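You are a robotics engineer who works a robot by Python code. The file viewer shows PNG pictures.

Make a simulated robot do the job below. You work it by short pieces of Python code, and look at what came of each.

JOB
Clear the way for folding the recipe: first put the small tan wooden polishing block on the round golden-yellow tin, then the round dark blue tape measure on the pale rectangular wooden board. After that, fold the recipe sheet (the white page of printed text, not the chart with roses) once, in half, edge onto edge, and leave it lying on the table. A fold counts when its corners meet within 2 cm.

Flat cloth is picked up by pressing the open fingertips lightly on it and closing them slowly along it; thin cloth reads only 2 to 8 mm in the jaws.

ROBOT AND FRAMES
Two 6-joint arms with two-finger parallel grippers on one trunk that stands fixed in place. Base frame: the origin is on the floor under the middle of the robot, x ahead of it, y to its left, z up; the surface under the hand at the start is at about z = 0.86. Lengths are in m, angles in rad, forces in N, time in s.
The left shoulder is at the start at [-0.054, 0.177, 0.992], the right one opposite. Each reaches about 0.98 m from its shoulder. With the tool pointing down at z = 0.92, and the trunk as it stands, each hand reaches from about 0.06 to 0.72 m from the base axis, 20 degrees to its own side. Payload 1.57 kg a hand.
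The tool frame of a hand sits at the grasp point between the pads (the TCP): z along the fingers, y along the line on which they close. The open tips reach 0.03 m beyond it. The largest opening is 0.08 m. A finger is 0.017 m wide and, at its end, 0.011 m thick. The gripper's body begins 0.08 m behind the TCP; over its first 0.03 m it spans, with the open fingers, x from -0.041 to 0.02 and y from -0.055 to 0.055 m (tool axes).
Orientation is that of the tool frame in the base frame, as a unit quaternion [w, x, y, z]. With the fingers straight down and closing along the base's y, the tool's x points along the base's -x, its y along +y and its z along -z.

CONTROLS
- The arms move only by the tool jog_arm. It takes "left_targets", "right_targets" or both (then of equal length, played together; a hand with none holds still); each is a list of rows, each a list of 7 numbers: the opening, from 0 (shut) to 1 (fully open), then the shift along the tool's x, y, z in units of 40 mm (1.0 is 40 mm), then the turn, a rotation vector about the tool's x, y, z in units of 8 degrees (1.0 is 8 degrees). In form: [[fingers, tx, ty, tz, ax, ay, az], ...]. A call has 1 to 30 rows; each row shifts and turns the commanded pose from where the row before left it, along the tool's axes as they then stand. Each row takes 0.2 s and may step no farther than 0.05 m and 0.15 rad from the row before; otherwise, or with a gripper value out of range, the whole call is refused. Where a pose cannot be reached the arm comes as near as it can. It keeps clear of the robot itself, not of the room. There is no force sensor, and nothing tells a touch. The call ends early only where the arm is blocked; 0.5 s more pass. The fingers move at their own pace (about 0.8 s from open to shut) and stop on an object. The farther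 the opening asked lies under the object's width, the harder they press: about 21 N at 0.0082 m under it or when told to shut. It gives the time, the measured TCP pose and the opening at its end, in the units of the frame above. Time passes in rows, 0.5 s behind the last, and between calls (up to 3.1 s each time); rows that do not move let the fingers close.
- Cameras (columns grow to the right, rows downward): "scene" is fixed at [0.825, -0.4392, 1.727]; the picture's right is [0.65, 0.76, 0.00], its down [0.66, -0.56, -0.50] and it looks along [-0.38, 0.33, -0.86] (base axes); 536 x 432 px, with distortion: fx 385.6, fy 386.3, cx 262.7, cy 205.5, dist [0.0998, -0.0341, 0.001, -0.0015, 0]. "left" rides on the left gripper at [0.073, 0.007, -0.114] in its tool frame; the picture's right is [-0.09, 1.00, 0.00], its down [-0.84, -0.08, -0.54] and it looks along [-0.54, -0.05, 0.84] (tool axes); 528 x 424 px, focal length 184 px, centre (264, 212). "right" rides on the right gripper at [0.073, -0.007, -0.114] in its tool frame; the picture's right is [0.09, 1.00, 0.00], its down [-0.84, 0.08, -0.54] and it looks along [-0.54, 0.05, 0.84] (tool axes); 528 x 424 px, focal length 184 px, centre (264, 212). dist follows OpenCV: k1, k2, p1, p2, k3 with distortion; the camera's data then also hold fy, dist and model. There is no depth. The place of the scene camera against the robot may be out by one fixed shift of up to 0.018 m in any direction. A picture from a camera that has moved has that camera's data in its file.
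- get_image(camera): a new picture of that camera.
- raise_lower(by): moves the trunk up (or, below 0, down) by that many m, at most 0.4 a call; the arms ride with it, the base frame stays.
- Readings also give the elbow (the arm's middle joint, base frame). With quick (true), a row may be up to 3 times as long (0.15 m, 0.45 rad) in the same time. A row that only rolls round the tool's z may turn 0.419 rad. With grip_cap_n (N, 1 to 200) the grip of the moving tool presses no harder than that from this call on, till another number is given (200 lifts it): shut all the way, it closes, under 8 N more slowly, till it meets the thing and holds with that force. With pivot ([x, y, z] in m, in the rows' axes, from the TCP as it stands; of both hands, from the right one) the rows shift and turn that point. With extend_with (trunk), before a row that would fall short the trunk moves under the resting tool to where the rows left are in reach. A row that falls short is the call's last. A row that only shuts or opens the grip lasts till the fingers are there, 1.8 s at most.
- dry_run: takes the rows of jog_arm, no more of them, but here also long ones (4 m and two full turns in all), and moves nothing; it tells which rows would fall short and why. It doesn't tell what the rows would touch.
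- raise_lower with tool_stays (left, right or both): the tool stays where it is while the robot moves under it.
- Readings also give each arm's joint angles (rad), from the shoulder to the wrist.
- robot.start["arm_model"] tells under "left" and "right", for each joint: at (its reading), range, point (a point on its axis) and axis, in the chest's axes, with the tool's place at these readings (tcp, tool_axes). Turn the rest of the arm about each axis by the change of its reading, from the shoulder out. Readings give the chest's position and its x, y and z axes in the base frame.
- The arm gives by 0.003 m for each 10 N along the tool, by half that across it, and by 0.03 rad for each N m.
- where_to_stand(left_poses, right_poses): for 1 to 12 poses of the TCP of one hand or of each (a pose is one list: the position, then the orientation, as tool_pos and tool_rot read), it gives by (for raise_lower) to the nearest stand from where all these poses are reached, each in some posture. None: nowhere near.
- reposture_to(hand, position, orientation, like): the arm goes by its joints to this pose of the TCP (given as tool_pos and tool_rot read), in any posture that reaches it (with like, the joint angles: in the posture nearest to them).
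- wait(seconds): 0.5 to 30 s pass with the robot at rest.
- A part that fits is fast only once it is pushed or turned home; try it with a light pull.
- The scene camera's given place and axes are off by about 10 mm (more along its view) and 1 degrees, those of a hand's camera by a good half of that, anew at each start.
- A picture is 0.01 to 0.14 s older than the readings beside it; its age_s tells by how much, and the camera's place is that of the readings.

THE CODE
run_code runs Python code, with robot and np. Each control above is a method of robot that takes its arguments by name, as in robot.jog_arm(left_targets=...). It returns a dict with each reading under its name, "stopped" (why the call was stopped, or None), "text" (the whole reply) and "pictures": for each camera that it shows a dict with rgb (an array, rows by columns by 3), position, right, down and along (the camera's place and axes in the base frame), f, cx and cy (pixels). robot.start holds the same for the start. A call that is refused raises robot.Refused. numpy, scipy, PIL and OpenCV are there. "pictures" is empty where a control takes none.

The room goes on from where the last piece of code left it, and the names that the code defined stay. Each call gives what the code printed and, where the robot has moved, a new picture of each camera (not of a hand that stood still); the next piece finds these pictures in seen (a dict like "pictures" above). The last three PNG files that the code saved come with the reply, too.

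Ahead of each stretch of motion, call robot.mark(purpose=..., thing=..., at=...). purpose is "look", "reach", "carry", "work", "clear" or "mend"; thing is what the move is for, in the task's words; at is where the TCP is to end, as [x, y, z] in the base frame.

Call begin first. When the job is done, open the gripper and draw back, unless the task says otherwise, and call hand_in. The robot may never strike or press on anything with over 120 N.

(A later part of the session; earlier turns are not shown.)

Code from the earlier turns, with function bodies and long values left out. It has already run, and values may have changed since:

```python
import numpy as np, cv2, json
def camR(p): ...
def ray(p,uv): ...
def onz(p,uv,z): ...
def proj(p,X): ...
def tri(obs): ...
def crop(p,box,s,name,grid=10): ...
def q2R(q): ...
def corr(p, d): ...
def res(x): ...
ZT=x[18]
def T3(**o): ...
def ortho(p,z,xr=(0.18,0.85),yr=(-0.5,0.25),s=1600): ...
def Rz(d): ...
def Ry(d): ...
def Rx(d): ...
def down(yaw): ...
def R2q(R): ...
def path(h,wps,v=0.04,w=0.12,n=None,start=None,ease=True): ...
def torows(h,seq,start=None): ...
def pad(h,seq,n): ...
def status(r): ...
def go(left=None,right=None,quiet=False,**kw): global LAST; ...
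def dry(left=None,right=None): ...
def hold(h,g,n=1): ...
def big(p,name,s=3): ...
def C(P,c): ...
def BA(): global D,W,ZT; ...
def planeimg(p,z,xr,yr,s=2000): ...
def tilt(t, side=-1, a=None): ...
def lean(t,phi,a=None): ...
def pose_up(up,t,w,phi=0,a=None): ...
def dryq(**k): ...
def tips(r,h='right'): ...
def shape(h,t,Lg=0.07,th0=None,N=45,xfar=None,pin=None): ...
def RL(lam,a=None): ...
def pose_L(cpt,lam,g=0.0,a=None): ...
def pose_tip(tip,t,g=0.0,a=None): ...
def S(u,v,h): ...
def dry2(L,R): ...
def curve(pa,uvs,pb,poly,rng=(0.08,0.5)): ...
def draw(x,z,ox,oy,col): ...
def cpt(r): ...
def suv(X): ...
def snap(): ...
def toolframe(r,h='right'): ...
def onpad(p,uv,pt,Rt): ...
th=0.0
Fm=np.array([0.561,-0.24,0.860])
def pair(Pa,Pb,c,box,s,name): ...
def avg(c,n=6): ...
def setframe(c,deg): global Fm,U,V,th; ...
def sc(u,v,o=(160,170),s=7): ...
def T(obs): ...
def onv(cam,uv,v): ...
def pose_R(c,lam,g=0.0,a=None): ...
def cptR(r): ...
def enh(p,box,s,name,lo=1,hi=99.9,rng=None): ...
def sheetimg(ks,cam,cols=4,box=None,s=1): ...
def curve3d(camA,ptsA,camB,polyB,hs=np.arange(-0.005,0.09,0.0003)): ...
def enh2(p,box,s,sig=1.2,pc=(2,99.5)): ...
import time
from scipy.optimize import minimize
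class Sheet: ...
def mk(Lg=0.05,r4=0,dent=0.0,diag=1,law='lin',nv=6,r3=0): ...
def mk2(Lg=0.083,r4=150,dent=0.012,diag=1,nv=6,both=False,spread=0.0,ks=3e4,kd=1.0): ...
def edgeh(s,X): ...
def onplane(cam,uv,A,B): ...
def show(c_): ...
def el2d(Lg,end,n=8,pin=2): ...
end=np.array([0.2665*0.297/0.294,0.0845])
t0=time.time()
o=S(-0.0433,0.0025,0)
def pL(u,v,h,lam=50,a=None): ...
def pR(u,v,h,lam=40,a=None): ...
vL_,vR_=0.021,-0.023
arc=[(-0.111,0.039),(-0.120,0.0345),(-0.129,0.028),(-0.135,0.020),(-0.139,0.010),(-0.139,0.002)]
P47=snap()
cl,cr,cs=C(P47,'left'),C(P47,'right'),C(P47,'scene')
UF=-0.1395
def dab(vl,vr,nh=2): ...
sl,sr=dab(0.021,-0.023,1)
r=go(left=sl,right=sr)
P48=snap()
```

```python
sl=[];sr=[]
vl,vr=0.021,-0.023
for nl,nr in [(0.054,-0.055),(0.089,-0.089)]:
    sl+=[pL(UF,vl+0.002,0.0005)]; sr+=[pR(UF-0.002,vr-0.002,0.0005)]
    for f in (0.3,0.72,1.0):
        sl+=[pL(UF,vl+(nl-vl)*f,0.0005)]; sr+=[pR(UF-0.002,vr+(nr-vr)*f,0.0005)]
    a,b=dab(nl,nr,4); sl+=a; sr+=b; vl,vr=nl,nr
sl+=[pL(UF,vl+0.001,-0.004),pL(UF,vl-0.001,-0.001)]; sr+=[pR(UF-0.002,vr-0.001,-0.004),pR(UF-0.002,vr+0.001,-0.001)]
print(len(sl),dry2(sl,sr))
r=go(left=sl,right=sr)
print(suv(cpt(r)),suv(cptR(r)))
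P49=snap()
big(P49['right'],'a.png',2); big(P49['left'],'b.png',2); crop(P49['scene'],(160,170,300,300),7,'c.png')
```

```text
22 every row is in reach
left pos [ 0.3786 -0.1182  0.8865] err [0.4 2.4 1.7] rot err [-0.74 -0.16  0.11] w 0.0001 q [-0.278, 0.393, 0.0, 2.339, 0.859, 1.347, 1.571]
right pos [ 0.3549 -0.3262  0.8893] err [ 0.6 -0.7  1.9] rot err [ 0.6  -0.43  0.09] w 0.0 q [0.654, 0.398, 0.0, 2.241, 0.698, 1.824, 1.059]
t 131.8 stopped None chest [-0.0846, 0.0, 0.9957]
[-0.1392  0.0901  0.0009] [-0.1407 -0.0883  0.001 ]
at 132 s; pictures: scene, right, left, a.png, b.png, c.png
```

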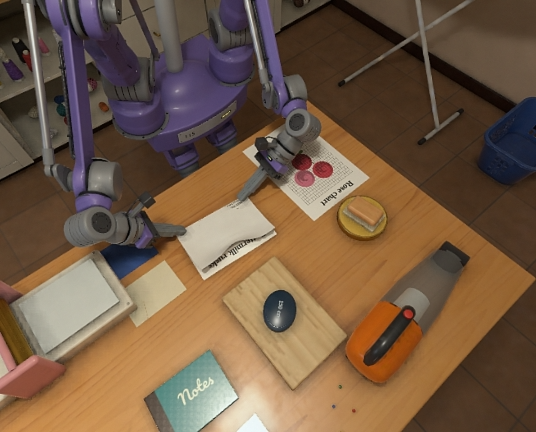

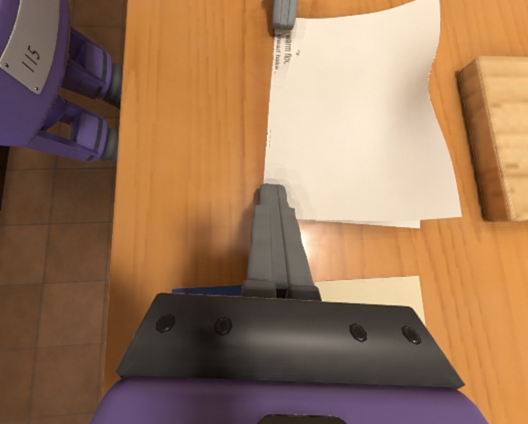

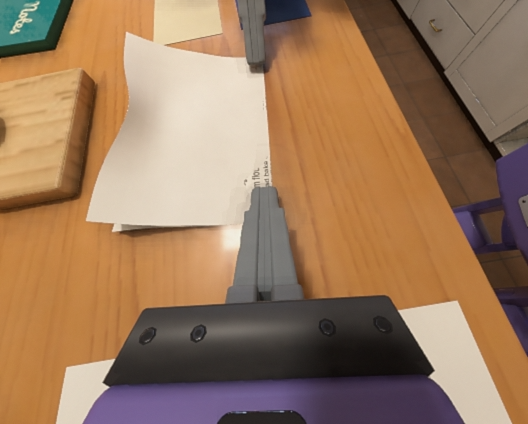

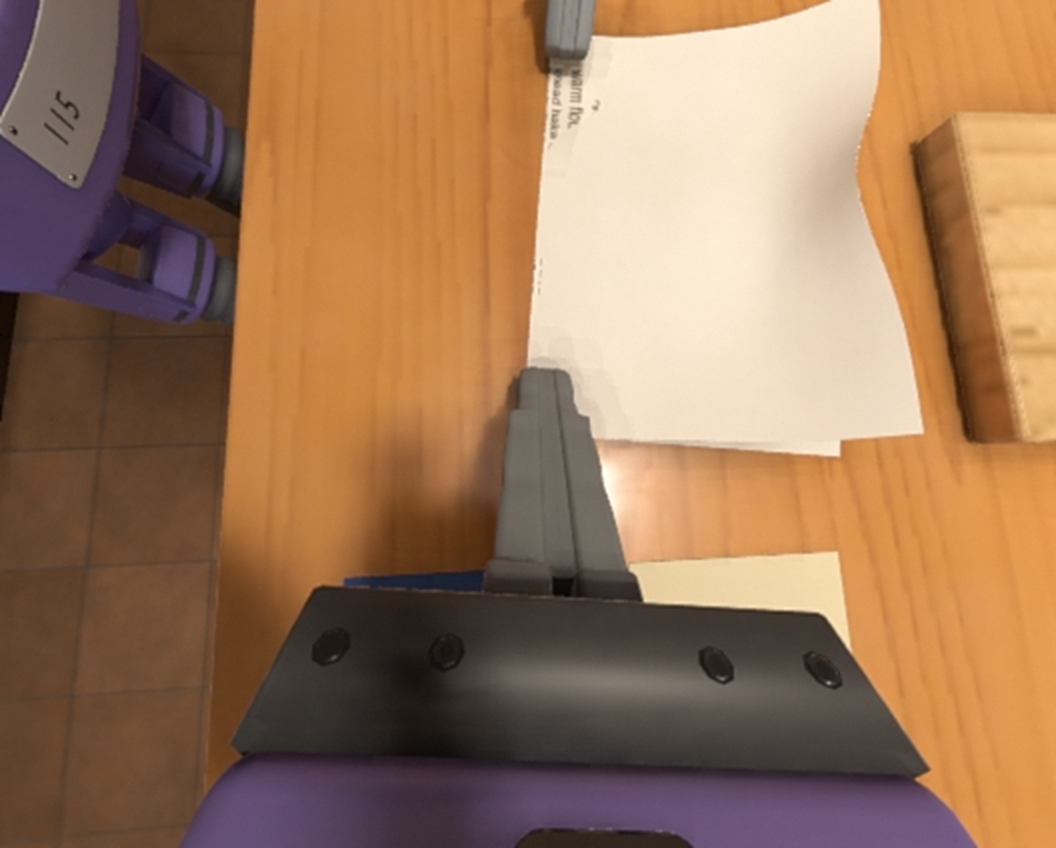

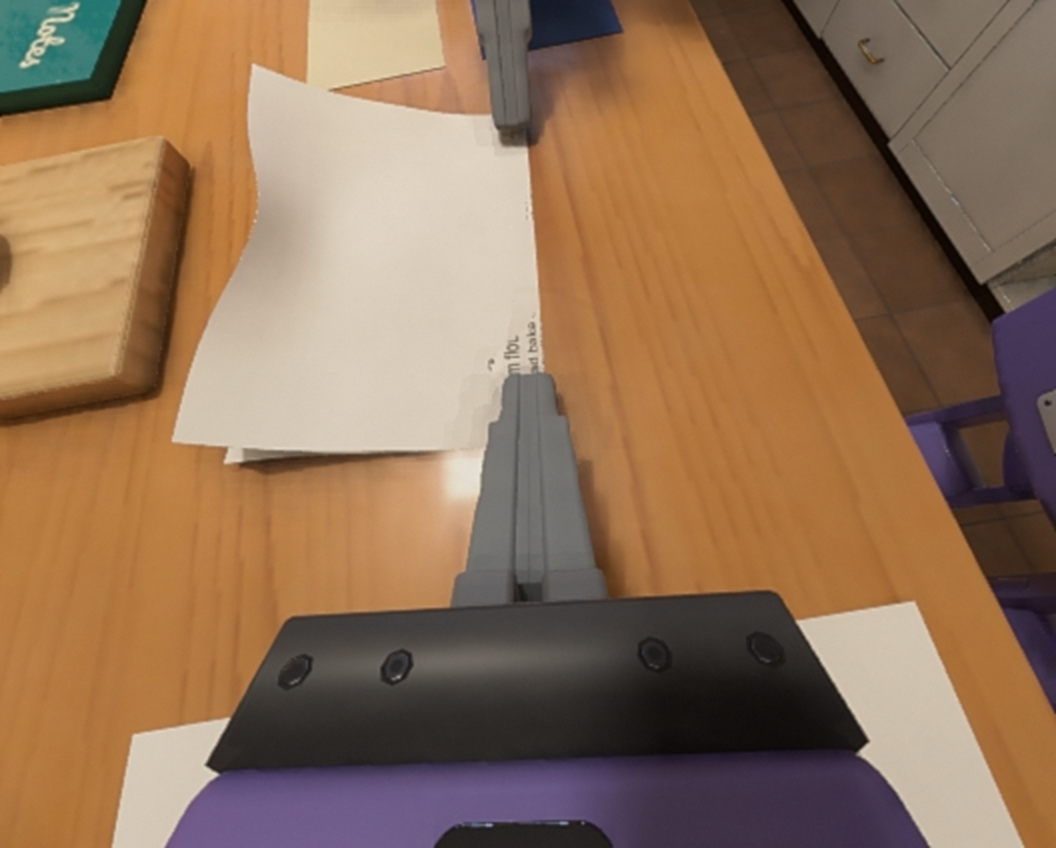

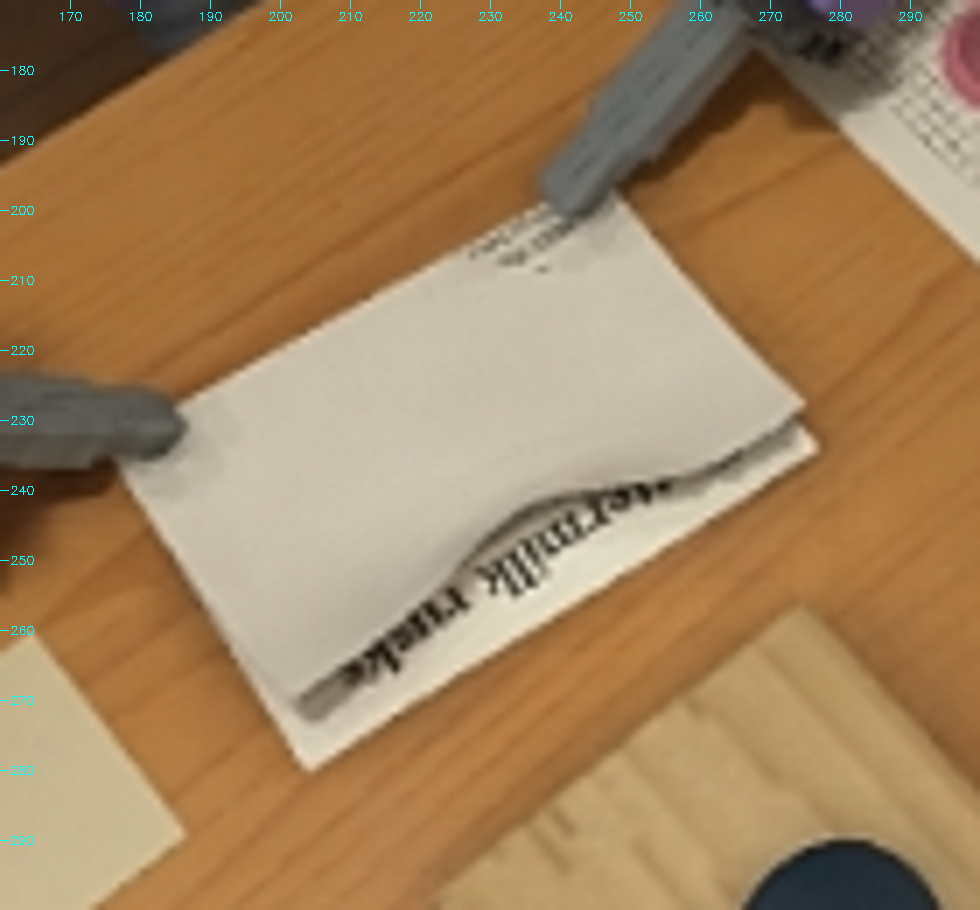

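```python
sl=[pL(UF,0.088,0.003),pL(UF,0.088,0.008),pL(UF+0.002,0.088,0.014),pL(UF+0.005,0.088,0.021)]
sr=[pR(UF-0.002,-0.087,0.003),pR(UF-0.002,-0.087,0.008),pR(UF,-0.087,0.014),pR(UF+0.003,-0.087,0.021)]
robot.mark(purpose='clear',thing='fold of the recipe sheet',at=[float(x) for x in sl[-1][0]])
r=go(left=sl,right=sr)
print(suv(cpt(r)),suv(cptR(r)))
P50=snap()
big(P50['right'],'a.png',2); big(P50['left'],'b.png',2); crop(P50['scene'],(160,170,300,300),7,'c.png')
```

```text
left pos [ 0.3849 -0.1208  0.9072] err [1.7 0.3 0.4] rot err [-0.09 -0.04 -0.14] w 0.0001 q [-0.283, 0.353, 0.0, 2.264, 0.845, 1.346, 1.578]
right pos [ 0.3609 -0.3264  0.9088] err [ 1.5 -1.3 -0.6] rot err [-0.19 -0.16  0.17] w 0.0 q [0.648, 0.36, 0.0, 2.178, 0.689, 1.815, 1.065]
t 133.8 stopped None chest [-0.0842, -0.0006, 0.9975]
[-0.1329  0.0885  0.0214] [-0.1348 -0.0883  0.0203]
at 134 s; pictures: scene, right, left, a.png, b.png, c.png
```

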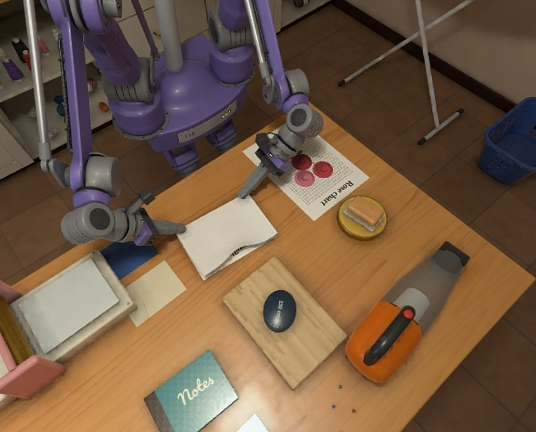

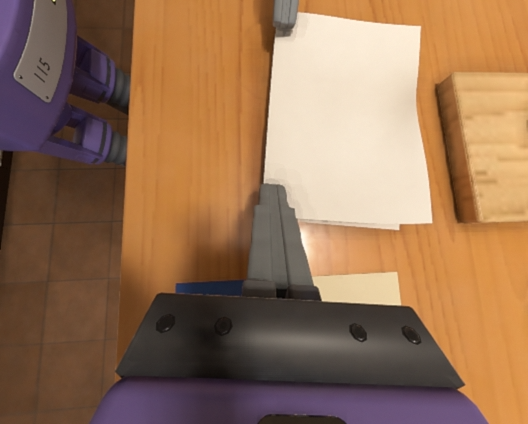

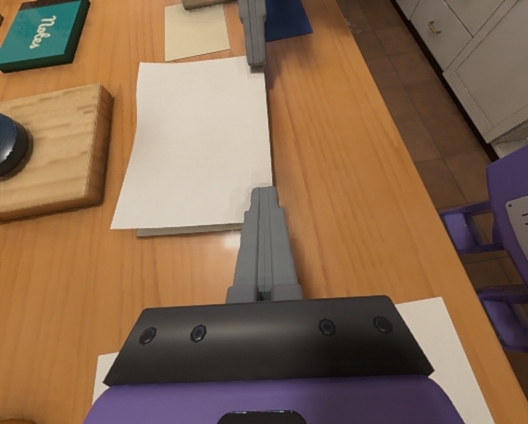

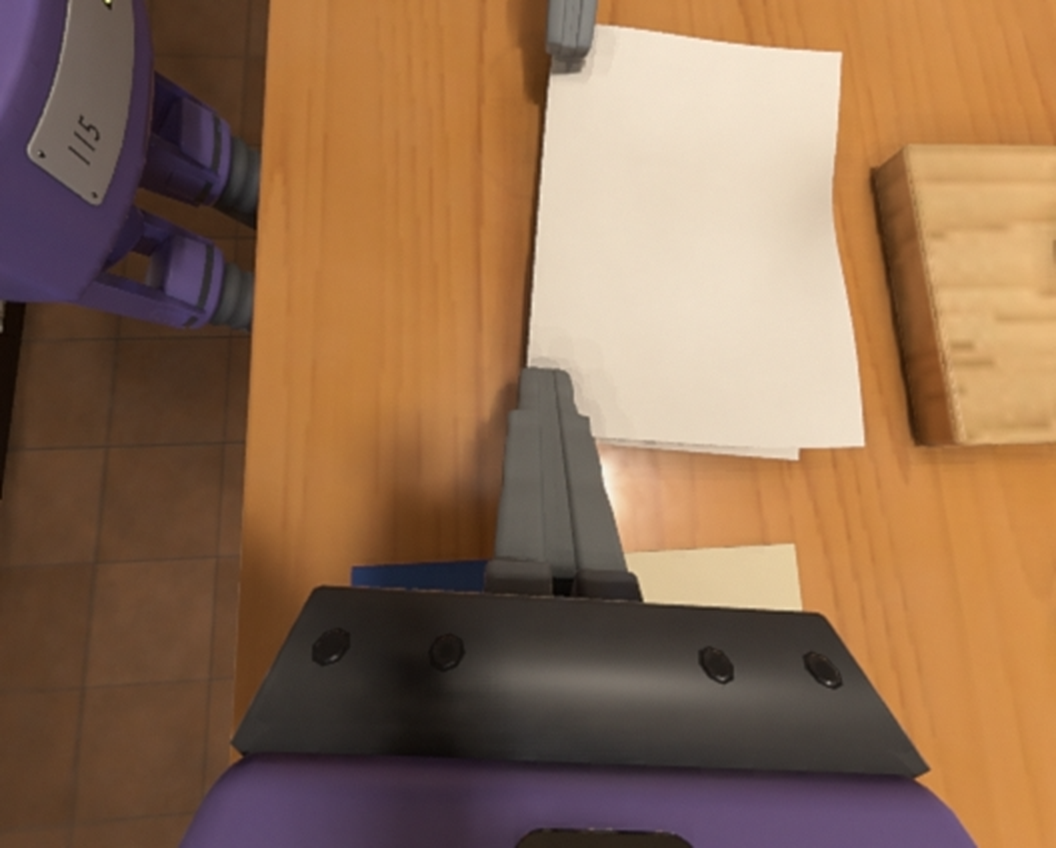

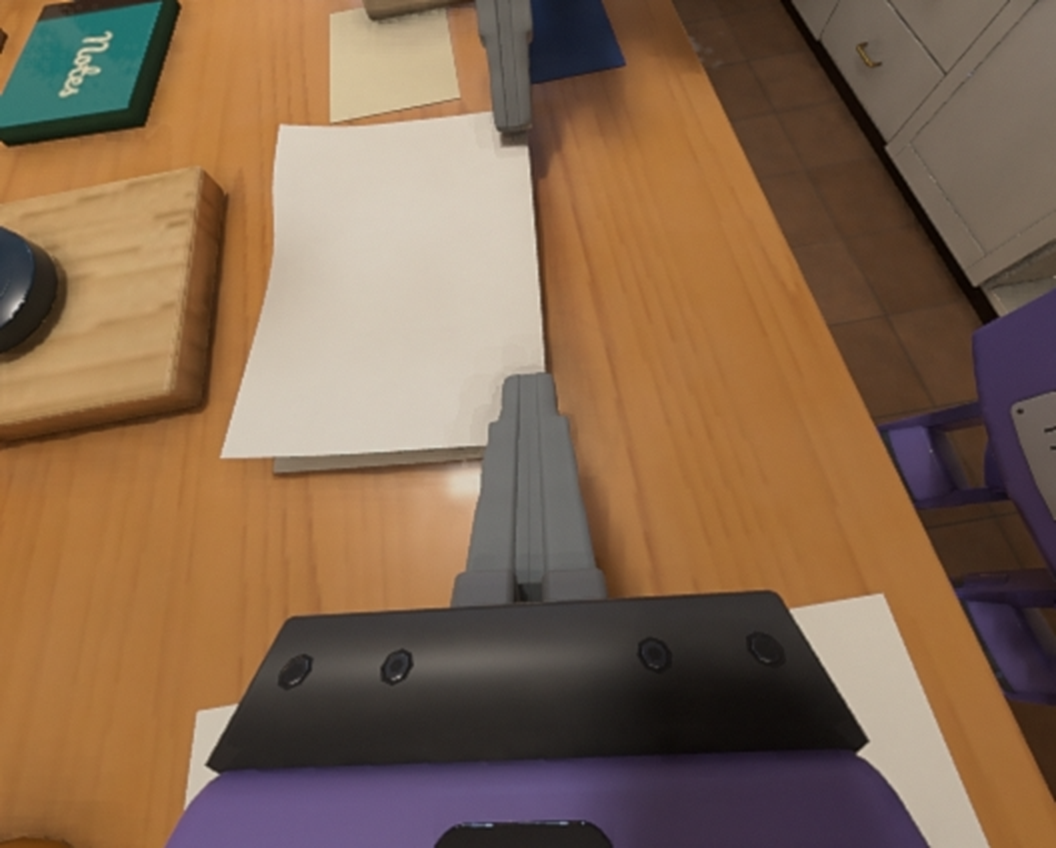

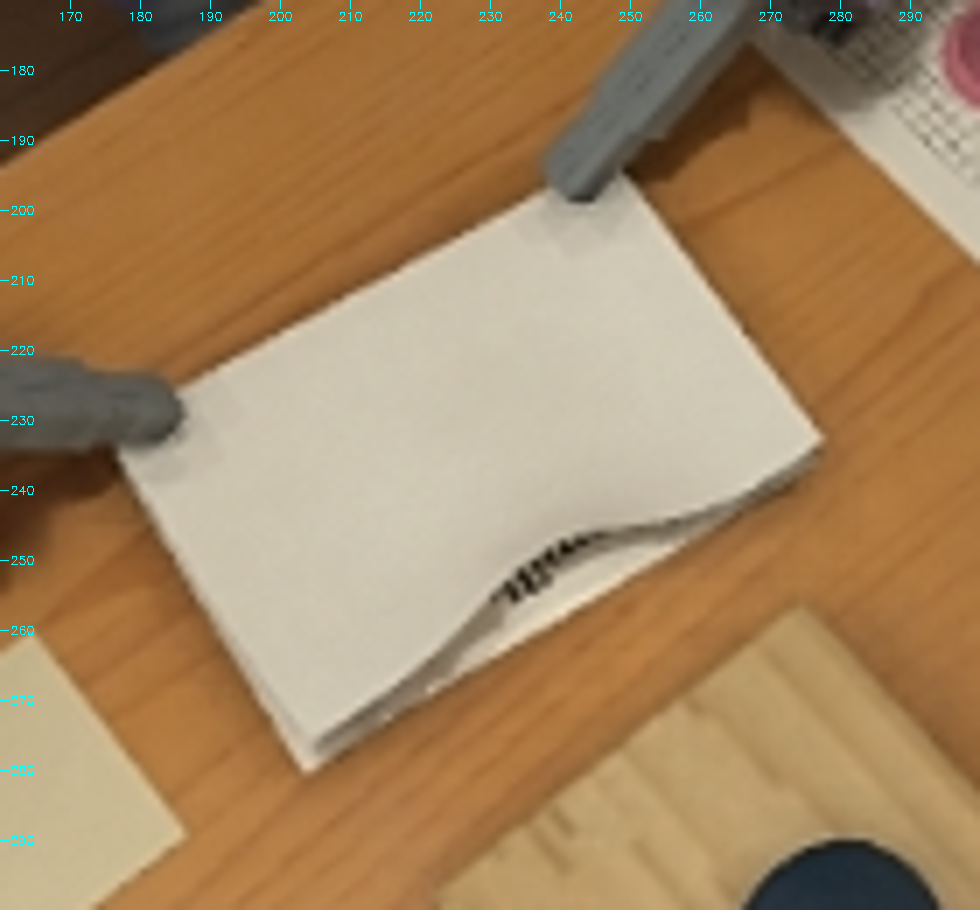

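```python
cl,cr,cs=C(P50,'left'),C(P50,'right'),C(P50,'scene')
print('topL',T([(cl,(110.3,229)),(cr,(420.8,26.3)),(cs,(277.7,232.6))]))
print('topR',T([(cl,(139.8,62.3)),(cr,(432,222.7)),(cs,(204,277))]))
print('botL',suv(onz(cl,(136.7,236.7),ZT+0.001)),'botR',suv(onz(cr,(399.3,230.3),ZT+0.001)))
print('notch',T([(cr,(416.5,103)),(cs,(238,247.5))]))
print('fold',curve3d(cl,[(265.3,80),(268,120),(270.3,160),(271.7,183)],cs,[(185,226),(200,217.3),(220,206),(238,196)]))
print('sideL',curve3d(cl,[(110.3,229),(140,228.3),(170,227),(200,225.5),(243,223)],cs,[(277.7,232.6),(270,222.3),(260,209),(249.5,195)]))
crop(P50['left'],(100,40,290,245),5,'a.png'); crop(P50['right'],(255,0,445,240),4,'b.png')
```

```text
topL (array([0.0069, 0.1038, 0.0267]), ([array([-2. , -0.2]), array([-1.9,  0.4]), array([-0. ,  0.2])],))
topR (array([ 0.006 , -0.0995,  0.0302]), ([array([-0.9, -0.2]), array([-1.1,  1.8]), array([ 0.4, -0.5])],))
botL [-0.0001  0.1071  0.0007] botR [ 0.0014 -0.1041  0.0007]
notch (array([-0.0105,  0.0031,  0.0391]), ([array([0.5, 3.8]), array([ 0.6, -1.2])],))
fold [[-0.1433 -0.067   0.0154  0.0356]
 [-0.1425 -0.005   0.0187  0.0151]
 [-0.1414  0.0456  0.0211  0.0306]
 [-0.141   0.0707  0.022   0.0566]]
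sideL [[ 0.0048  0.1042  0.0268  0.0136]
 [-0.0213  0.1051  0.025   0.009 ]
 [-0.0483  0.1058  0.0241  0.0173]
 [-0.0752  0.1064  0.0235  0.0295]
 [-0.1133  0.107   0.0229  0.0456]]
at 134 s; pictures: a.png, b.png
```

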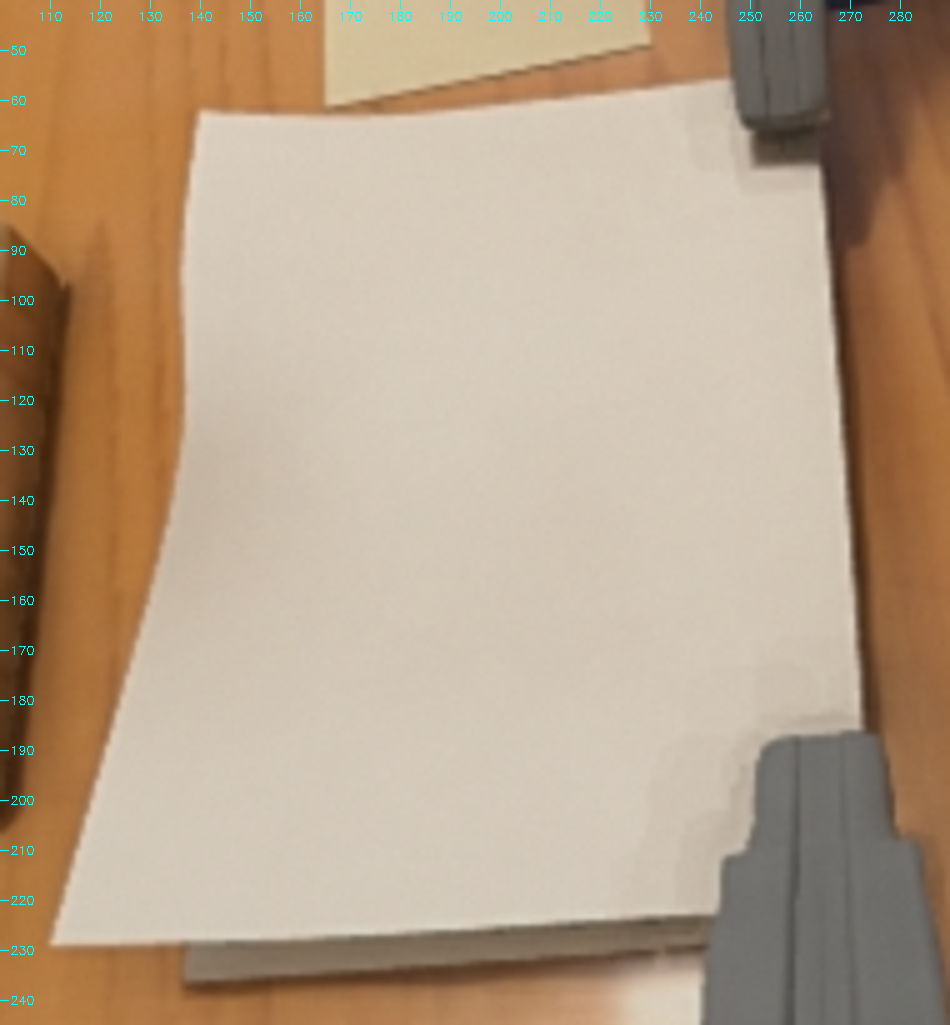

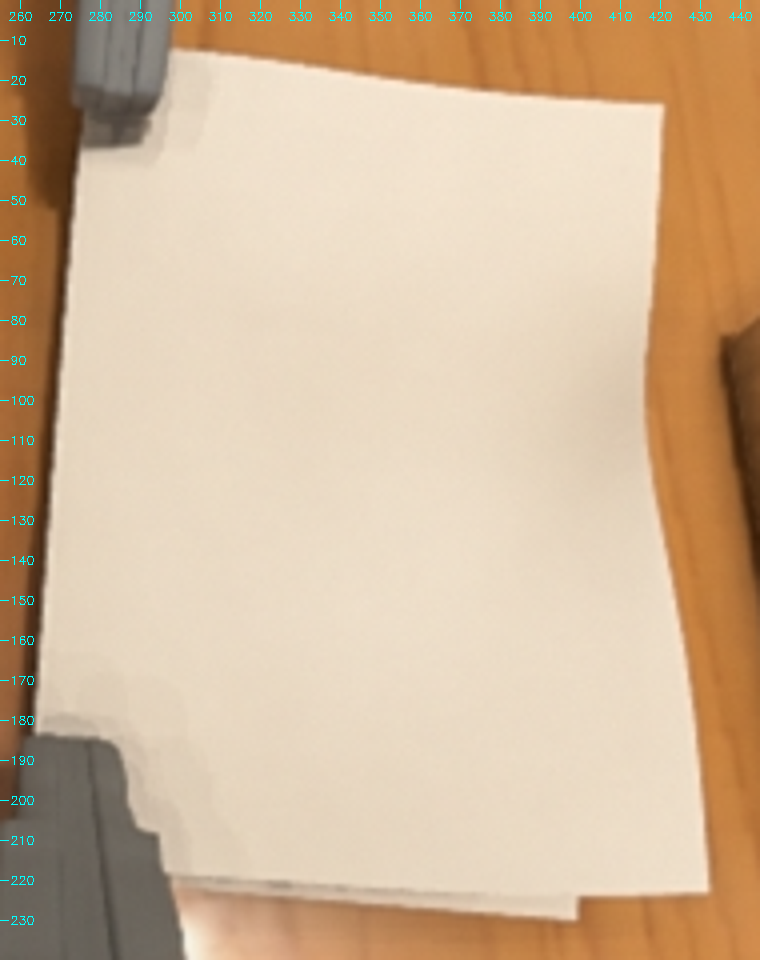

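```python
import scipy.sparse as sp, scipy.linalg as sla
class Sh2(Sheet):
    def prep(s):
        N=len(s.X0)
        sc=lambda idx: sp.csr_matrix((np.ones(len(idx)),(idx,np.arange(len(idx)))),shape=(N,len(idx)))
        s.SE=sc(s.E[:,0])-sc(s.E[:,1]); s.SH=[sc(s.H[:,q]) for q in range(4)]
        s.ke=np.full(len(s.E),float(s.ks)) if not hasattr(s,'ke') else s.ke
        s.fl=np.where(s.row>s.nu/2,0.002,0.0)
    def egb(s,X):   # X: (N,B,3)
        N,Bn,_=X.shape; sm=lambda M,a:(M@a.reshape(len(a),-1)).reshape(N,Bn,3)
        d=X[s.E[:,0]]-X[s.E[:,1]]; l=np.sqrt((d*d).sum(-1)); dl=l-s.l0[:,None]; f=s.ke[:,None]*dl; En=0.5*(f*dl).sum(0); G=sm(s.SE,d*(f/l)[...,None])
        x0,x1,x2,x3=[X[s.H[:,k]] for k in range(4)]
        e=x1-x0; le=np.sqrt((e*e).sum(-1)); n1=np.cross(e,x2-x0); n2=np.cross(x3-x0,e); a1=(n1*n1).sum(-1); a2=(n2*n2).sum(-1)
        t=np.arctan2((np.cross(n2,n1)*e).sum(-1)/le,(n1*n2).sum(-1)); t=np.where(t<-2.2,t+2*np.pi,t)
        g2=n1*(le/a1)[...,None]; g3=n2*(le/a2)[...,None]; w2=(((x2-x0)*e).sum(-1)/le**2)[...,None]; w3=(((x3-x0)*e).sum(-1)/le**2)[...,None]
        k=(s.B*s.kw)[:,None]; dt=t-s.r[:,None]
        if s.law=='lin': En=En+0.5*(k*dt*dt).sum(0); M=k*dt
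        elif s.law=='sin': En=En+(k*(1-np.cos(dt))).sum(0); M=k*np.sin(dt)
        else: En=En+(4*k*(1-np.cos(dt/2))).sum(0); M=2*k*np.sin(dt/2)
        for q,g in enumerate((-(1-w2)*g2-(1-w3)*g3,-w2*g2-w3*g3,g2,g3)): G+=sm(s.SH[q],g*M[...,None])
        En=En+(s.m[:,None]*X[...,2]).sum(0); G[...,2]+=s.m[:,None]
        p=np.minimum(X[...,2]-s.fl[:,None],0); En=En+0.5*s.kc*(p*p).sum(0); G[...,2]+=s.kc*p
        for i,tg,w in s.pins: dd=X[i]-tg; En=En+0.5*(w*dd*dd).sum(-1); G[i]+=w*dd
        for i,hh in s.caps: p=np.maximum(X[i,:,2]-hh,0); En=En+0.5*s.kc*p*p; G[i,:,2]+=s.kc*p
        return En,G
    def solve(s,X,it=150,rad=0.012):
        n=X.size; eps=1e-7; Id=np.eye(n).reshape(n,-1,3).transpose(1,0,2)*eps; lam=1.0
        f=lambda x:(lambda o:(o[0][0],o[1].ravel()))(s.egb(x.reshape(-1,1,3)))
        x=X.ravel().copy(); e,g=f(x)
        for k in range(it):
            Hs=(s.egb(x.reshape(-1,1,3)+Id)[1].transpose(1,0,2).reshape(n,n)-g)/eps; Hs=(Hs+Hs.T)/2
            w,Q=np.linalg.eigh(Hs); gq=Q.T@g; ok=False
            if np.abs(g).max()<2e-4 and w[0]>-0.02: break
            for _ in range(12):
                dd=np.abs(w)+lam; dx=-Q@(gq/dd)
                if w[0]<-0.02: dx-=Q[:,0]*np.sign(gq[0]+1e-12)*0.002/(1+lam)
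                mx=np.abs(dx).max()
                if mx>rad: dx*=rad/mx
                y=x+dx; e2,g2=f(y)
                for _ in range(3):
                    y2=y-Q@((Q.T@g2)/dd*(w>300)); e3,g3=f(y2)
                    if e3<e2: y,e2,g2=y2,e3,g3
                    else: break
                if e2<e: ok=True; break
                lam*=3
            if not ok: break
            x,e,g=y,e2,g2; lam=max(lam/3,0.01)
        s.En=e*1e5; s.nit=k; return x.reshape(-1,3)
def mk3(**k):
    s=mk2(**k); s.__class__=Sh2; s.kc=3e3; s.prep(); return s
def init(s,angs,lip=0.012,noise=2e-4):
    X=s.prof(angs)+np.random.randn(len(s.X0),3)*noise; j=s.nv//2; X[s.I(8,j),2]+=lip; X[s.I(7,j),2]-=lip/2; X[s.I(8,j),0]-=0.012; X[:,2]=np.maximum(X[:,2],s.fl); return X
t0=time.time()
for nv,diag,both,ks in [(6,1,False,3e4),(6,2,False,3e4),(6,3,False,3e4),(6,1,True,3e4)]:
    s=mk3(Lg=0.06,r4=45,nv=nv,diag=diag,both=both,ks=ks,dent=0.013)
    X=s.solve(init(s,[0,0,72,122,0,0,0]),100); print(nv,diag,both,s.rep(X),edgeh(s,X)[:2],round(time.time()-t0))
```

```text
6 1 False {'ang': [0, 5, 48, 110, 13, -8, -5], 'dR': [35, 36, 11], 'dL': [-3, 26, 6], 'dM': [-1, 28, 2], 'hf': [52, 18], 'E': 4162, 'it': 20} ([11, 6, 3, 2, 2, 4, 6], [19, 12, 14, 2, 5, 9, 13]) 0
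6 2 False {'ang': [0, 0, 32, 120, 41, 1, -2], 'dR': [-1, 7, 2], 'dL': [-3, -2, 2], 'dM': [-21, 3, 2], 'hf': [21, 19], 'E': 4080, 'it': 26} ([2, 3, 2, 2, 6, 5, 2], [14, 15, 9, 4, 19, 19, 16]) 1
6 3 False {'ang': [0, 0, 51, 127, 10, 0, -1], 'dR': [13, 3, 6], 'dL': [10, -1, 2], 'dM': [-2, 1, 4], 'hf': [31, 30], 'E': 4198, 'it': 18} ([6, 3, 2, 4, 3, 3, 2], [11, 6, 2, 8, 18, 16, 14]) 1
6 1 True {'ang': [0, 0, 30, 115, 42, 3, -14], 'dR': [5, 15, 2], 'dL': [-9, 8, 11], 'dM': [-19, 10, 2], 'hf': [28, 13], 'E': 6401, 'it': 31} ([2, 7, 3, 2, 4, 6, 11], [13, 18, 8, 4, 6, 12, 17]) 1
at 134 s; pictures: none, as the robot has not moved
```

```python
import os; print(os.cpu_count())
class Sh3(Sh2):
    lin=None
    def setc(s,caps=(),pins=()):
        N=len(s.X0); rows=[]; hh=[]
        for wts,h in caps:
            v=np.zeros(N)
            for i,w in wts: v[i]+=w
            rows.append(v); hh.append(h)
        for i in range(5,9):
            for j in range(s.nv+1):
                v=np.zeros(N); v[s.I(i,j)]=-1; v[s.I(8-i,j)]=1; rows.append(v); hh.append(-0.002)
        s.lin=(sp.csr_matrix(np.array(rows)),np.array(hh)); s.linT=s.lin[0].T.tocsr()
        s.pins=s.base+list(pins)
    def egb(s,X):
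        En,G=Sh2.egb(s,X); p=np.maximum(s.lin[0]@X[...,2]-s.lin[1][:,None],0); G[...,2]+=s.kc*(s.linT@p); return En+0.5*s.kc*(p*p).sum(0),G
    def pt(s,i,v):
        c=(v+0.105)/s.dv; j=min(int(c),s.nv-1); f=c-j; i0=min(int(i),7); g=i-i0
        return [(s.I(i0,j),(1-f)*(1-g)),(s.I(i0,j+1),f*(1-g)),(s.I(i0+1,j),(1-f)*g),(s.I(i0+1,j+1),f*g)]
def build(p,mesh):
    nv,diag,both,law=mesh
    s=mk2(Lg=p['Lg'],r4=p['r4'],dent=p['dent'],diag=diag,nv=nv,both=both,spread=p['spread'],ks=10**p['lks']); s.__class__=Sh3; s.kc=3e3; s.law=law
    s.r[s.rowh(3)]=np.radians(p['r3'])
    m=s.rowh(7)&((s.col[s.H[:,0]]==nv//2)|(s.col[s.H[:,1]]==nv//2)); s.r[m]=np.radians(p['lip'])
    s.prep(); s.fl[:]=0; s.base=list(s.pins); s.setc(); return s
def feat(s,X):
    I=s.I; nv=s.nv; m=nv//2
    return dict(hR=X[I(8,0),2],hL=X[I(8,nv),2],hB=X[I(8,m),2],fR=X[I(4,0),2],fL=X[I(4,nv),2],uR=(X[I(8,0)]-X[I(0,0)])[0],uL=(X[I(8,nv)]-X[I(0,nv)])[0],uB=(X[I(8,m)]-X[I(0,m)])[0],vR=(X[I(8,0)]-X[I(0,0)])[1],vL=(X[I(8,nv)]-X[I(0,nv)])[1])
OBS=dict(o47=dict(hR=19,hL=27,hB=24,uB=-15),o50=dict(hR=30,hL=27,hB=37,fR=17,fL=21,uB=-9),o46=dict(hR=2,hL=6,hB=21,fR=46,fL=34,uR=27,uL=21,uB=12,vR=15,vL=7),
 o44=dict(hR=17,hL=8,hB=18,fR=11,fL=15,uB=-15),o45=dict(hB=14,fR=53,fL=28),o39=dict(hR=2,hL=54,hB=11,fL=17,uB=-11),o40=dict(hR=2,hL=24,fR=43,fL=40,uR=22,uL=27,vR=8,vL=-2))
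def states(s,it=35):
    o={}; nv=s.nv; I=s.I; W=np.array([3e3,3e3,0.])
    fin=lambda v,h:[(s.pt(4,v),h),(s.pt(4.5,v),h+0.001)]
    np.random.seed(0); X=init(s,[0,0,2,176,0,-5,-8],lip=0.012)
    s.setc(fin(0.021,0.001)+fin(-0.023,0.001)); o['o47']=X47=s.solve(X,it)
    s.setc(fin(0.088,0.02)+fin(-0.088,0.019)); o['o50']=X=s.solve(X47,it)
    s.setc(); o['o46']=s.solve(X,it)
    j=int(round((0.064+0.105)/s.dv)); s.setc([(s.pt(6.85,0.064),0.002)],[(I(7,j),s.X0[I(1,j)],W),(I(1,j),s.X0[I(1,j)],W)]); o['o44']=X=s.solve(X47,it)
    s.setc([(s.pt(7.7,0.092),0.002),(s.pt(7.7,-0.09),0.002)],[(I(8,0),s.X0[I(0,0)]+[0.002,0.003,0],W),(I(8,nv),s.X0[I(0,nv)]+[0.004,-0.002,0],W),(I(0,0),s.X0[I(0,0)],W),(I(0,nv),s.X0[I(0,nv)],W)]); o['o45']=s.solve(X,it)
    X=init(s,[0,0,2,176,0,0,0],lip=0.0); tw=np.clip((s.row-4)/4,0,1)
    X[:,2]+=tw*np.clip(s.X0[:,1],0,1)*0.35+np.sin(np.pi*tw)*np.clip(-s.X0[:,1],0,1)*0.1
    s.setc(fin(-0.088,0.001)); o['o39']=X=s.solve(X,it)
    s.setc(); o['o40']=s.solve(X,it)
    return o
def score(p,mesh,show_=False):
    s=build(p,mesh); o=states(s); e=0
    for k in OBS:
        f=feat(s,o[k]); d={q:(round(f[q]*1e3),OBS[k][q]) for q in OBS[k]}; e+=sum(min(abs(a-b),30)**1.5 for a,b in d.values())
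        if show_: print(k,d,s.rep(o[k])['ang'])
    return e
t0=time.time()
pA=dict(Lg=0.11,r4=125,r3=60,dent=0.012,spread=0.0,lks=4.7,lip=-10); pB=dict(Lg=0.06,r4=45,r3=0,dent=0.012,spread=0.0,lks=4.7,lip=-10)
print(score(pA,(6,1,False,'lin'),True),time.time()-t0); print(score(pB,(6,3,False,'lin'),True),time.time()-t0)
```

```text
2
o47 {'hR': (63, 19), 'hL': (54, 27), 'hB': (36, 24), 'uB': (-14, -15)} [-1, -8, 24, 161, 1, 0, -12]
o50 {'hR': (42, 30), 'hL': (32, 27), 'hB': (20, 37), 'fR': (19, 17), 'fL': (20, 21), 'uB': (-7, -9)} [-1, -7, 45, 146, 5, -4, -14]
o46 {'hR': (25, 2), 'hL': (14, 6), 'hB': (5, 21), 'fR': (34, 46), 'fL': (33, 34), 'uR': (20, 27), 'uL': (18, 21), 'uB': (3, 12), 'vR': (7, 15), 'vL': (0, 7)} [0, 0, 62, 130, 0, -3, -13]
o44 {'hR': (37, 17), 'hL': (3, 8), 'hB': (7, 18), 'fR': (25, 11), 'fL': (19, 15), 'uB': (-9, -15)} [1, -5, 38, 140, 20, -4, -17]
o45 {'hB': (2, 14), 'fR': (21, 53), 'fL': (22, 28)} [1, -5, 39, 137, 17, 13, -17]
o39 {'hR': (12, 2), 'hL': (49, 54), 'hB': (31, 11), 'fL': (23, 17), 'uB': (-11, -11)} [-2, -9, 35, 149, 5, 3, -2]
o40 {'hR': (2, 2), 'hL': (4, 24), 'fR': (33, 43), 'fL': (33, 40), 'uR': (18, 22), 'uL': (17, 27), 'vR': (4, 8), 'vL': (-1, -2)} [0, 0, 61, 129, 1, 0, -2]
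1575.966464561343 1.7213890552520752
o47 {'hR': (25, 19), 'hL': (22, 27), 'hB': (13, 24), 'uB': (-13, -15)} [0, 0, 3, 167, 4, -7, -2]
o50 {'hR': (17, 30), 'hL': (6, 27), 'hB': (4, 37), 'fR': (19, 17), 'fL': (21, 21), 'uB': (-9, -9)} [0, 0, 29, 148, 11, -9, -2]
o46 {'hR': (11, 2), 'hL': (4, 6), 'hB': (2, 21), 'fR': (31, 46), 'fL': (31, 34), 'uR': (14, 27), 'uL': (13, 21), 'uB': (-1, 12), 'vR': (2, 15), 'vL': (-3, 7)} [0, 0, 54, 128, 12, -9, -3]
o44 {'hR': (22, 17), 'hL': (2, 8), 'hB': (2, 18), 'fR': (24, 11), 'fL': (12, 15), 'uB': (-11, -15)} [0, 0, 22, 152, 8, -9, -3]
o45 {'hB': (6, 14), 'fR': (31, 53), 'fL': (19, 28)} [0, 1, 33, 137, 26, -16, -6]
o39 {'hR': (2, 2), 'hL': (14, 54), 'hB': (7, 11), 'fL': (16, 17), 'uB': (-12, -11)} [0, 0, 11, 161, 5, 0, -1]
o40 {'hR': (2, 2), 'hL': (4, 24), 'fR': (25, 43), 'fL': (31, 40), 'uR': (1, 22), 'uL': (13, 27), 'vR': (-5, 8), 'vL': (-9, -2)} [0, 0, 46, 126, 18, 0, -1]
1630.1440302739418 3.7204079627990723
at 134 s; pictures: none, as the robot has not moved
```

```python
keys=['Lg','r4','r3','dent','spread','lks','lip']
lo=np.array([0.04,0,0,0.008,0,3.5,-70]); hi=np.array([0.15,150,80,0.018,0.6,5.5,10])
DB=[]
def ev(x,mesh):
    p=dict(zip(keys,np.clip(x,lo,hi)))
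    try: e=score(p,mesh)
    except Exception as ex: e=1e5
    DB.append((e,mesh,np.clip(x,lo,hi))); return e
meshes=[(6,1,False,'lin'),(6,-1,False,'lin'),(6,2,False,'lin'),(6,3,False,'lin'),(6,1,True,'lin'),(4,1,False,'lin'),(4,-1,False,'lin'),(4,2,False,'lin'),(4,3,False,'lin'),(4,1,True,'lin')]
rng=np.random.default_rng(1)
t0=time.time()
for mesh in meshes:
    for x in ([0.1,120,60,0.012,0.1,4.7,-35],[0.06,40,0,0.012,0.1,4.9,-35]):
        ev(np.array(x,float),mesh)
print(time.time()-t0)
for e,m,x in sorted(DB,key=lambda a:a[0]): print(round(e),m,np.round(x,3))
```

```text
32.55987906455994
961 (6, 2, False, 'lin') [  0.06   40.      0.      0.012   0.1     4.9   -35.   ]
1098 (4, 3, False, 'lin') [  0.06   40.      0.      0.012   0.1     4.9   -35.   ]
1291 (4, 1, False, 'lin') [  0.1   120.     60.      0.012   0.1     4.7   -35.   ]
1335 (4, 3, False, 'lin') [  0.1   120.     60.      0.012   0.1     4.7   -35.   ]
1400 (4, -1, False, 'lin') [  0.1   120.     60.      0.012   0.1     4.7   -35.   ]
1460 (4, 1, True, 'lin') [  0.1   120.     60.      0.012   0.1     4.7   -35.   ]
1481 (6, 1, False, 'lin') [  0.1   120.     60.      0.012   0.1     4.7   -35.   ]
1490 (6, -1, False, 'lin') [  0.1   120.     60.      0.012   0.1     4.7   -35.   ]
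1493 (4, 2, False, 'lin') [  0.1   120.     60.      0.012   0.1     4.7   -35.   ]
1540 (6, 1, True, 'lin') [  0.1   120.     60.      0.012   0.1     4.7   -35.   ]
1559 (6, 3, False, 'lin') [  0.1   120.     60.      0.012   0.1     4.7   -35.   ]
1581 (6, 2, False, 'lin') [  0.1   120.     60.      0.012   0.1     4.7   -35.   ]
1581 (6, 3, False, 'lin') [  0.06   40.      0.      0.012   0.1     4.9   -35.   ]
1674 (4, 2, False, 'lin') [  0.06   40.      0.      0.012   0.1     4.9   -35.   ]
1751 (6, 1, True, 'lin') [  0.06   40.      0.      0.012   0.1     4.9   -35.   ]
1837 (4, 1, True, 'lin') [  0.06   40.      0.      0.012   0.1     4.9   -35.   ]
1873 (6, 1, False, 'lin') [  0.06   40.      0.      0.012   0.1     4.9   -35.   ]
2336 (4, 1, False, 'lin') [  0.06   40.      0.      0.012   0.1     4.9   -35.   ]
2420 (6, -1, False, 'lin') [  0.06   40.      0.      0.012   0.1     4.9   -35.   ]
2566 (4, -1, False, 'lin') [  0.06   40.      0.      0.012   0.1     4.9   -35.   ]
at 134 s; pictures: none, as the robot has not moved
```

```python
def refine(mesh,x0,n,fix=(),sig=0.12):
    x=np.array(x0,float); e=ev(x,mesh); sg=sig
    for k in range(n):
        d=rng.normal(size=7)*(hi-lo)*sg*(rng.random(7)<0.6)
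        for f in fix: d[keys.index(f)]=0
        y=np.clip(x+d,lo,hi); e2=ev(y,mesh)
        if e2<e: x,e=y,e2; sg=min(sg*1.25,0.2)
        else: sg=max(sg*0.94,0.04)
    print(round(e),mesh,np.round(x,3)); return x
t0=time.time()
x1=refine((6,2,False,'lin'),[0.06,40,0,0.012,0.1,4.9,-35],45,fix=['r3'])
x2=refine((4,3,False,'lin'),[0.06,40,0,0.012,0.1,4.9,-35],40,fix=['r3'])
print(time.time()-t0)
score(dict(zip(keys,x1)),(6,2,False,'lin'),True)
```

```text
779 (6, 2, False, 'lin') [  0.066  38.294   0.      0.012   0.104   5.02  -45.963]
958 (4, 3, False, 'lin') [  0.06   31.203   0.      0.012   0.083   5.169 -39.036]
163.8996376991272
o47 {'hR': (29, 19), 'hL': (29, 27), 'hB': (12, 24), 'uB': (-14, -15)} [0, 0, 3, 162, 6, -1, -12]
o50 {'hR': (32, 30), 'hL': (32, 27), 'hB': (18, 37), 'fR': (20, 17), 'fL': (16, 21), 'uB': (-11, -9)} [0, 0, 27, 144, 9, 0, -17]
o46 {'hR': (14, 2), 'hL': (13, 6), 'hB': (5, 21), 'fR': (43, 46), 'fL': (35, 34), 'uR': (25, 27), 'uL': (16, 21), 'uB': (3, 12), 'vR': (11, 15), 'vL': (5, 7)} [0, 6, 59, 117, 10, 0, -17]
o44 {'hR': (43, 17), 'hL': (7, 8), 'hB': (12, 18), 'fR': (22, 11), 'fL': (15, 15), 'uB': (-12, -15)} [0, 0, 23, 151, 6, -4, -15]
o45 {'hB': (5, 14), 'fR': (43, 53), 'fL': (33, 28)} [3, 6, 25, 146, 18, -9, -5]
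o39 {'hR': (2, 2), 'hL': (43, 54), 'hB': (10, 11), 'fL': (22, 17), 'uB': (-12, -11)} [0, 0, 12, 158, 2, 0, -7]
o40 {'hR': (3, 2), 'hL': (13, 24), 'fR': (40, 43), 'fL': (45, 40), 'uR': (21, 22), 'uL': (28, 27), 'vR': (-1, 8), 'vL': (-7, -2)} [0, 9, 64, 116, 2, 0, -9]
at 134 s; pictures: none, as the robot has not moved
```

```python
t0=time.time()
x3=refine((4,1,False,'lin'),[0.1,120,60,0.012,0.1,4.7,-35],35)
x4=refine((6,2,False,'brid'),[0.06,0,0,0.012,0.1,4.9,-35],30,fix=['r3'])
x5=refine((6,2,False,'lin'),[0.09,115,55,0.012,0.1,4.9,-35],30)
print(time.time()-t0)
```

```text
783 (4, 1, False, 'lin') [  0.081  91.437  74.051   0.014   0.283   5.467 -54.827]
1038 (6, 2, False, 'brid') [  0.06   10.546   0.      0.012   0.137   5.255 -36.526]
934 (6, 2, False, 'lin') [  0.068  91.843  48.994   0.012   0.199   5.149 -36.815]
198.3606014251709
at 134 s; pictures: none, as the robot has not moved
```

```python
MODELS=[(x1,(6,2,False,'lin')),(x2,(4,3,False,'lin')),(x3,(4,1,False,'lin')),(x4,(6,2,False,'brid')),(x5,(6,2,False,'lin'))]
for x,mesh in MODELS:
    s=build(dict(zip(keys,x)),mesh); print(mesh,np.round(x,3))
    for angs,lip in [([0,0,72,122,0,0,0],0.012),([0,0,35,115,40,5,0],0.012),([0,0,35,115,40,5,0],-0.008),([0,0,10,115,65,10,0],0.012),([0,0,20,130,20,25,10],-0.008)]:
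        s.setc(); X=s.solve(init(s,angs,lip),80); print('   ',angs[2:6],lip,s.rep(X))
```

```text
(6, 2, False, 'lin') [  0.066  38.294   0.      0.012   0.104   5.02  -45.963]
    [72, 122, 0, 0] 0.012 {'ang': [0, 12, 62, 111, 10, 1, 0], 'dR': [14, -9, 2], 'dL': [30, -15, 4], 'dM': [6, -11, 3], 'hf': [39, 49], 'E': 6110, 'it': 36}
    [35, 115, 40, 5] 0.012 {'ang': [0, 0, 37, 110, 42, 23, -9], 'dR': [-4, 4, 3], 'dL': [-7, -1, 2], 'dM': [-22, 2, 5], 'hf': [23, 22], 'E': 5316, 'it': 23}
    [35, 115, 40, 5] -0.008 {'ang': [0, 0, 36, 109, 42, 8, 0], 'dR': [-4, 5, 2], 'dL': [-8, -1, 2], 'dM': [-15, 1, 19], 'hf': [23, 22], 'E': 5256, 'it': 24}
    [10, 115, 65, 10] 0.012 {'ang': [0, 0, 36, 109, 42, 8, 0], 'dR': [-8, 1, 2], 'dL': [-4, -5, 2], 'dM': [-15, -2, 19], 'hf': [22, 23], 'E': 5256, 'it': 37}
    [20, 130, 20, 25] -0.008 {'ang': [0, 0, 33, 107, 42, 17, 0], 'dR': [-11, 3, 2], 'dL': [-11, -3, 2], 'dM': [-19, 0, 20], 'hf': [21, 20], 'E': 5200, 'it': 26}
(4, 3, False, 'lin') [  0.06   31.203   0.      0.012   0.083   5.169 -39.036]
    [72, 122, 0, 0] 0.012 {'ang': [0, 0, 49, 113, 46, -1, -21], 'dR': [6, 2, 7], 'dL': [6, -2, 7], 'dM': [-10, 0, 3], 'hf': [28, 28], 'E': 4625, 'it': 28}
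    [35, 115, 40, 5] 0.012 {'ang': [0, 0, 33, 109, 45, 20, 0], 'dR': [-9, 2, 2], 'dL': [-9, -2, 2], 'dM': [-24, 0, 4], 'hf': [21, 21], 'E': 4598, 'it': 19}
    [35, 115, 40, 5] -0.008 {'ang': [0, 0, 40, 111, 44, 1, 0], 'dR': [2, 6, 2], 'dL': [-6, 2, 2], 'dM': [-12, 3, 14], 'hf': [26, 23], 'E': 4651, 'it': 30}
    [10, 115, 65, 10] 0.012 {'ang': [0, 0, 35, 110, 45, 19, -10], 'dR': [-9, 0, 2], 'dL': [-6, -4, 2], 'dM': [-23, -2, 4], 'hf': [21, 22], 'E': 4521, 'it': 42}
    [20, 130, 20, 25] -0.008 {'ang': [0, 0, 36, 109, 20, 17, 0], 'dR': [-15, -5, 2], 'dL': [-2, -9, 2], 'dM': [-17, -7, 16], 'hf': [20, 26], 'E': 4582, 'it': 35}
(4, 1, False, 'lin') [  0.081  91.437  74.051   0.014   0.283   5.467 -54.827]
    [72, 122, 0, 0] 0.012 {'ang': [0, 0, 84, 103, 5, 1, -26], 'dR': [34, 7, 8], 'dL': [27, 4, 11], 'dM': [15, 5, 6], 'hf': [37, 37], 'E': 1757, 'it': 23}
    [35, 115, 40, 5] 0.012 {'ang': [0, 0, 86, 104, 2, -6, -9], 'dR': [37, 9, 2], 'dL': [27, 6, 3], 'dM': [18, 7, 3], 'hf': [39, 37], 'E': 2402, 'it': 40}
    [35, 115, 40, 5] -0.008 {'ang': [0, 0, 83, 102, 4, 2, -3], 'dR': [32, 6, 2], 'dL': [27, 3, 2], 'dM': [17, 4, 10], 'hf': [37, 37], 'E': 2782, 'it': 37}
    [10, 115, 65, 10] 0.012 {'ang': [0, 0, 83, 102, 2, 6, -1], 'dR': [32, 5, 2], 'dL': [27, 3, 2], 'dM': [16, 4, 9], 'hf': [37, 37], 'E': 2704, 'it': 44}
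    [20, 130, 20, 25] -0.008 {'ang': [0, 0, 82, 102, 2, 0, 5], 'dR': [31, 6, 2], 'dL': [27, 2, 2], 'dM': [17, 4, 17], 'hf': [37, 37], 'E': 3201, 'it': 43}
(6, 2, False, 'brid') [  0.06   10.546   0.      0.012   0.137   5.255 -36.526]
    [72, 122, 0, 0] 0.012 {'ang': [0, 22, 86, 81, 6, 0, -1], 'dR': [48, 9, 2], 'dL': [41, 4, 2], 'dM': [28, 6, 2], 'hf': [50, 48], 'E': 5917, 'it': 79}
    [35, 115, 40, 5] 0.012 {'ang': [0, 0, 49, 103, 47, 6, -1], 'dR': [0, 0, 2], 'dL': [3, -5, 2], 'dM': [-15, -2, 3], 'hf': [28, 29], 'E': 5634, 'it': 56}
    [35, 115, 40, 5] -0.008 {'ang': [0, 0, 48, 102, 47, 1, 0], 'dR': [1, 4, 2], 'dL': [-3, -1, 2], 'dM': [-12, 1, 14], 'hf': [28, 28], 'E': 5640, 'it': 49}
    [10, 115, 65, 10] 0.012 {'ang': [0, 0, 39, 99, 49, 25, 0], 'dR': [-11, 3, 2], 'dL': [-11, -3, 2], 'dM': [-27, 0, 7], 'hf': [23, 23], 'E': 5549, 'it': 51}
    [20, 130, 20, 25] -0.008 {'ang': [0, 0, 36, 98, 51, 16, 4], 'dR': [-16, 3, 2], 'dL': [-15, -3, 2], 'dM': [-23, 0, 22], 'hf': [23, 22], 'E': 5466, 'it': 47}
(6, 2, False, 'lin') [  0.068  91.843  48.994   0.012   0.199   5.149 -36.815]
    [72, 122, 0, 0] 0.012 {'ang': [0, 0, 68, 120, 1, -3, -1], 'dR': [21, 4, 3], 'dL': [20, -1, 2], 'dM': [5, 2, 2], 'hf': [35, 35], 'E': 2203, 'it': 29}
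    [35, 115, 40, 5] 0.012 {'ang': [0, 0, 61, 117, 11, 2, 0], 'dR': [16, 2, 2], 'dL': [16, -2, 2], 'dM': [0, 0, 2], 'hf': [33, 33], 'E': 2208, 'it': 21}
    [35, 115, 40, 5] -0.008 {'ang': [0, 0, 63, 118, 10, 0, -1], 'dR': [17, 2, 2], 'dL': [17, -3, 2], 'dM': [5, 0, 11], 'hf': [33, 33], 'E': 2123, 'it': 28}
    [10, 115, 65, 10] 0.012 {'ang': [0, 0, 62, 118, 5, 10, -4], 'dR': [16, 2, 2], 'dL': [17, -3, 2], 'dM': [1, 0, 4], 'hf': [33, 33], 'E': 2288, 'it': 48}
    [20, 130, 20, 25] -0.008 {'ang': [0, 0, 62, 117, 4, 4, 0], 'dR': [16, 3, 2], 'dL': [16, -3, 2], 'dM': [5, 0, 18], 'hf': [33, 33], 'E': 2173, 'it': 34}
at 134 s; pictures: none, as the robot has not moved
```

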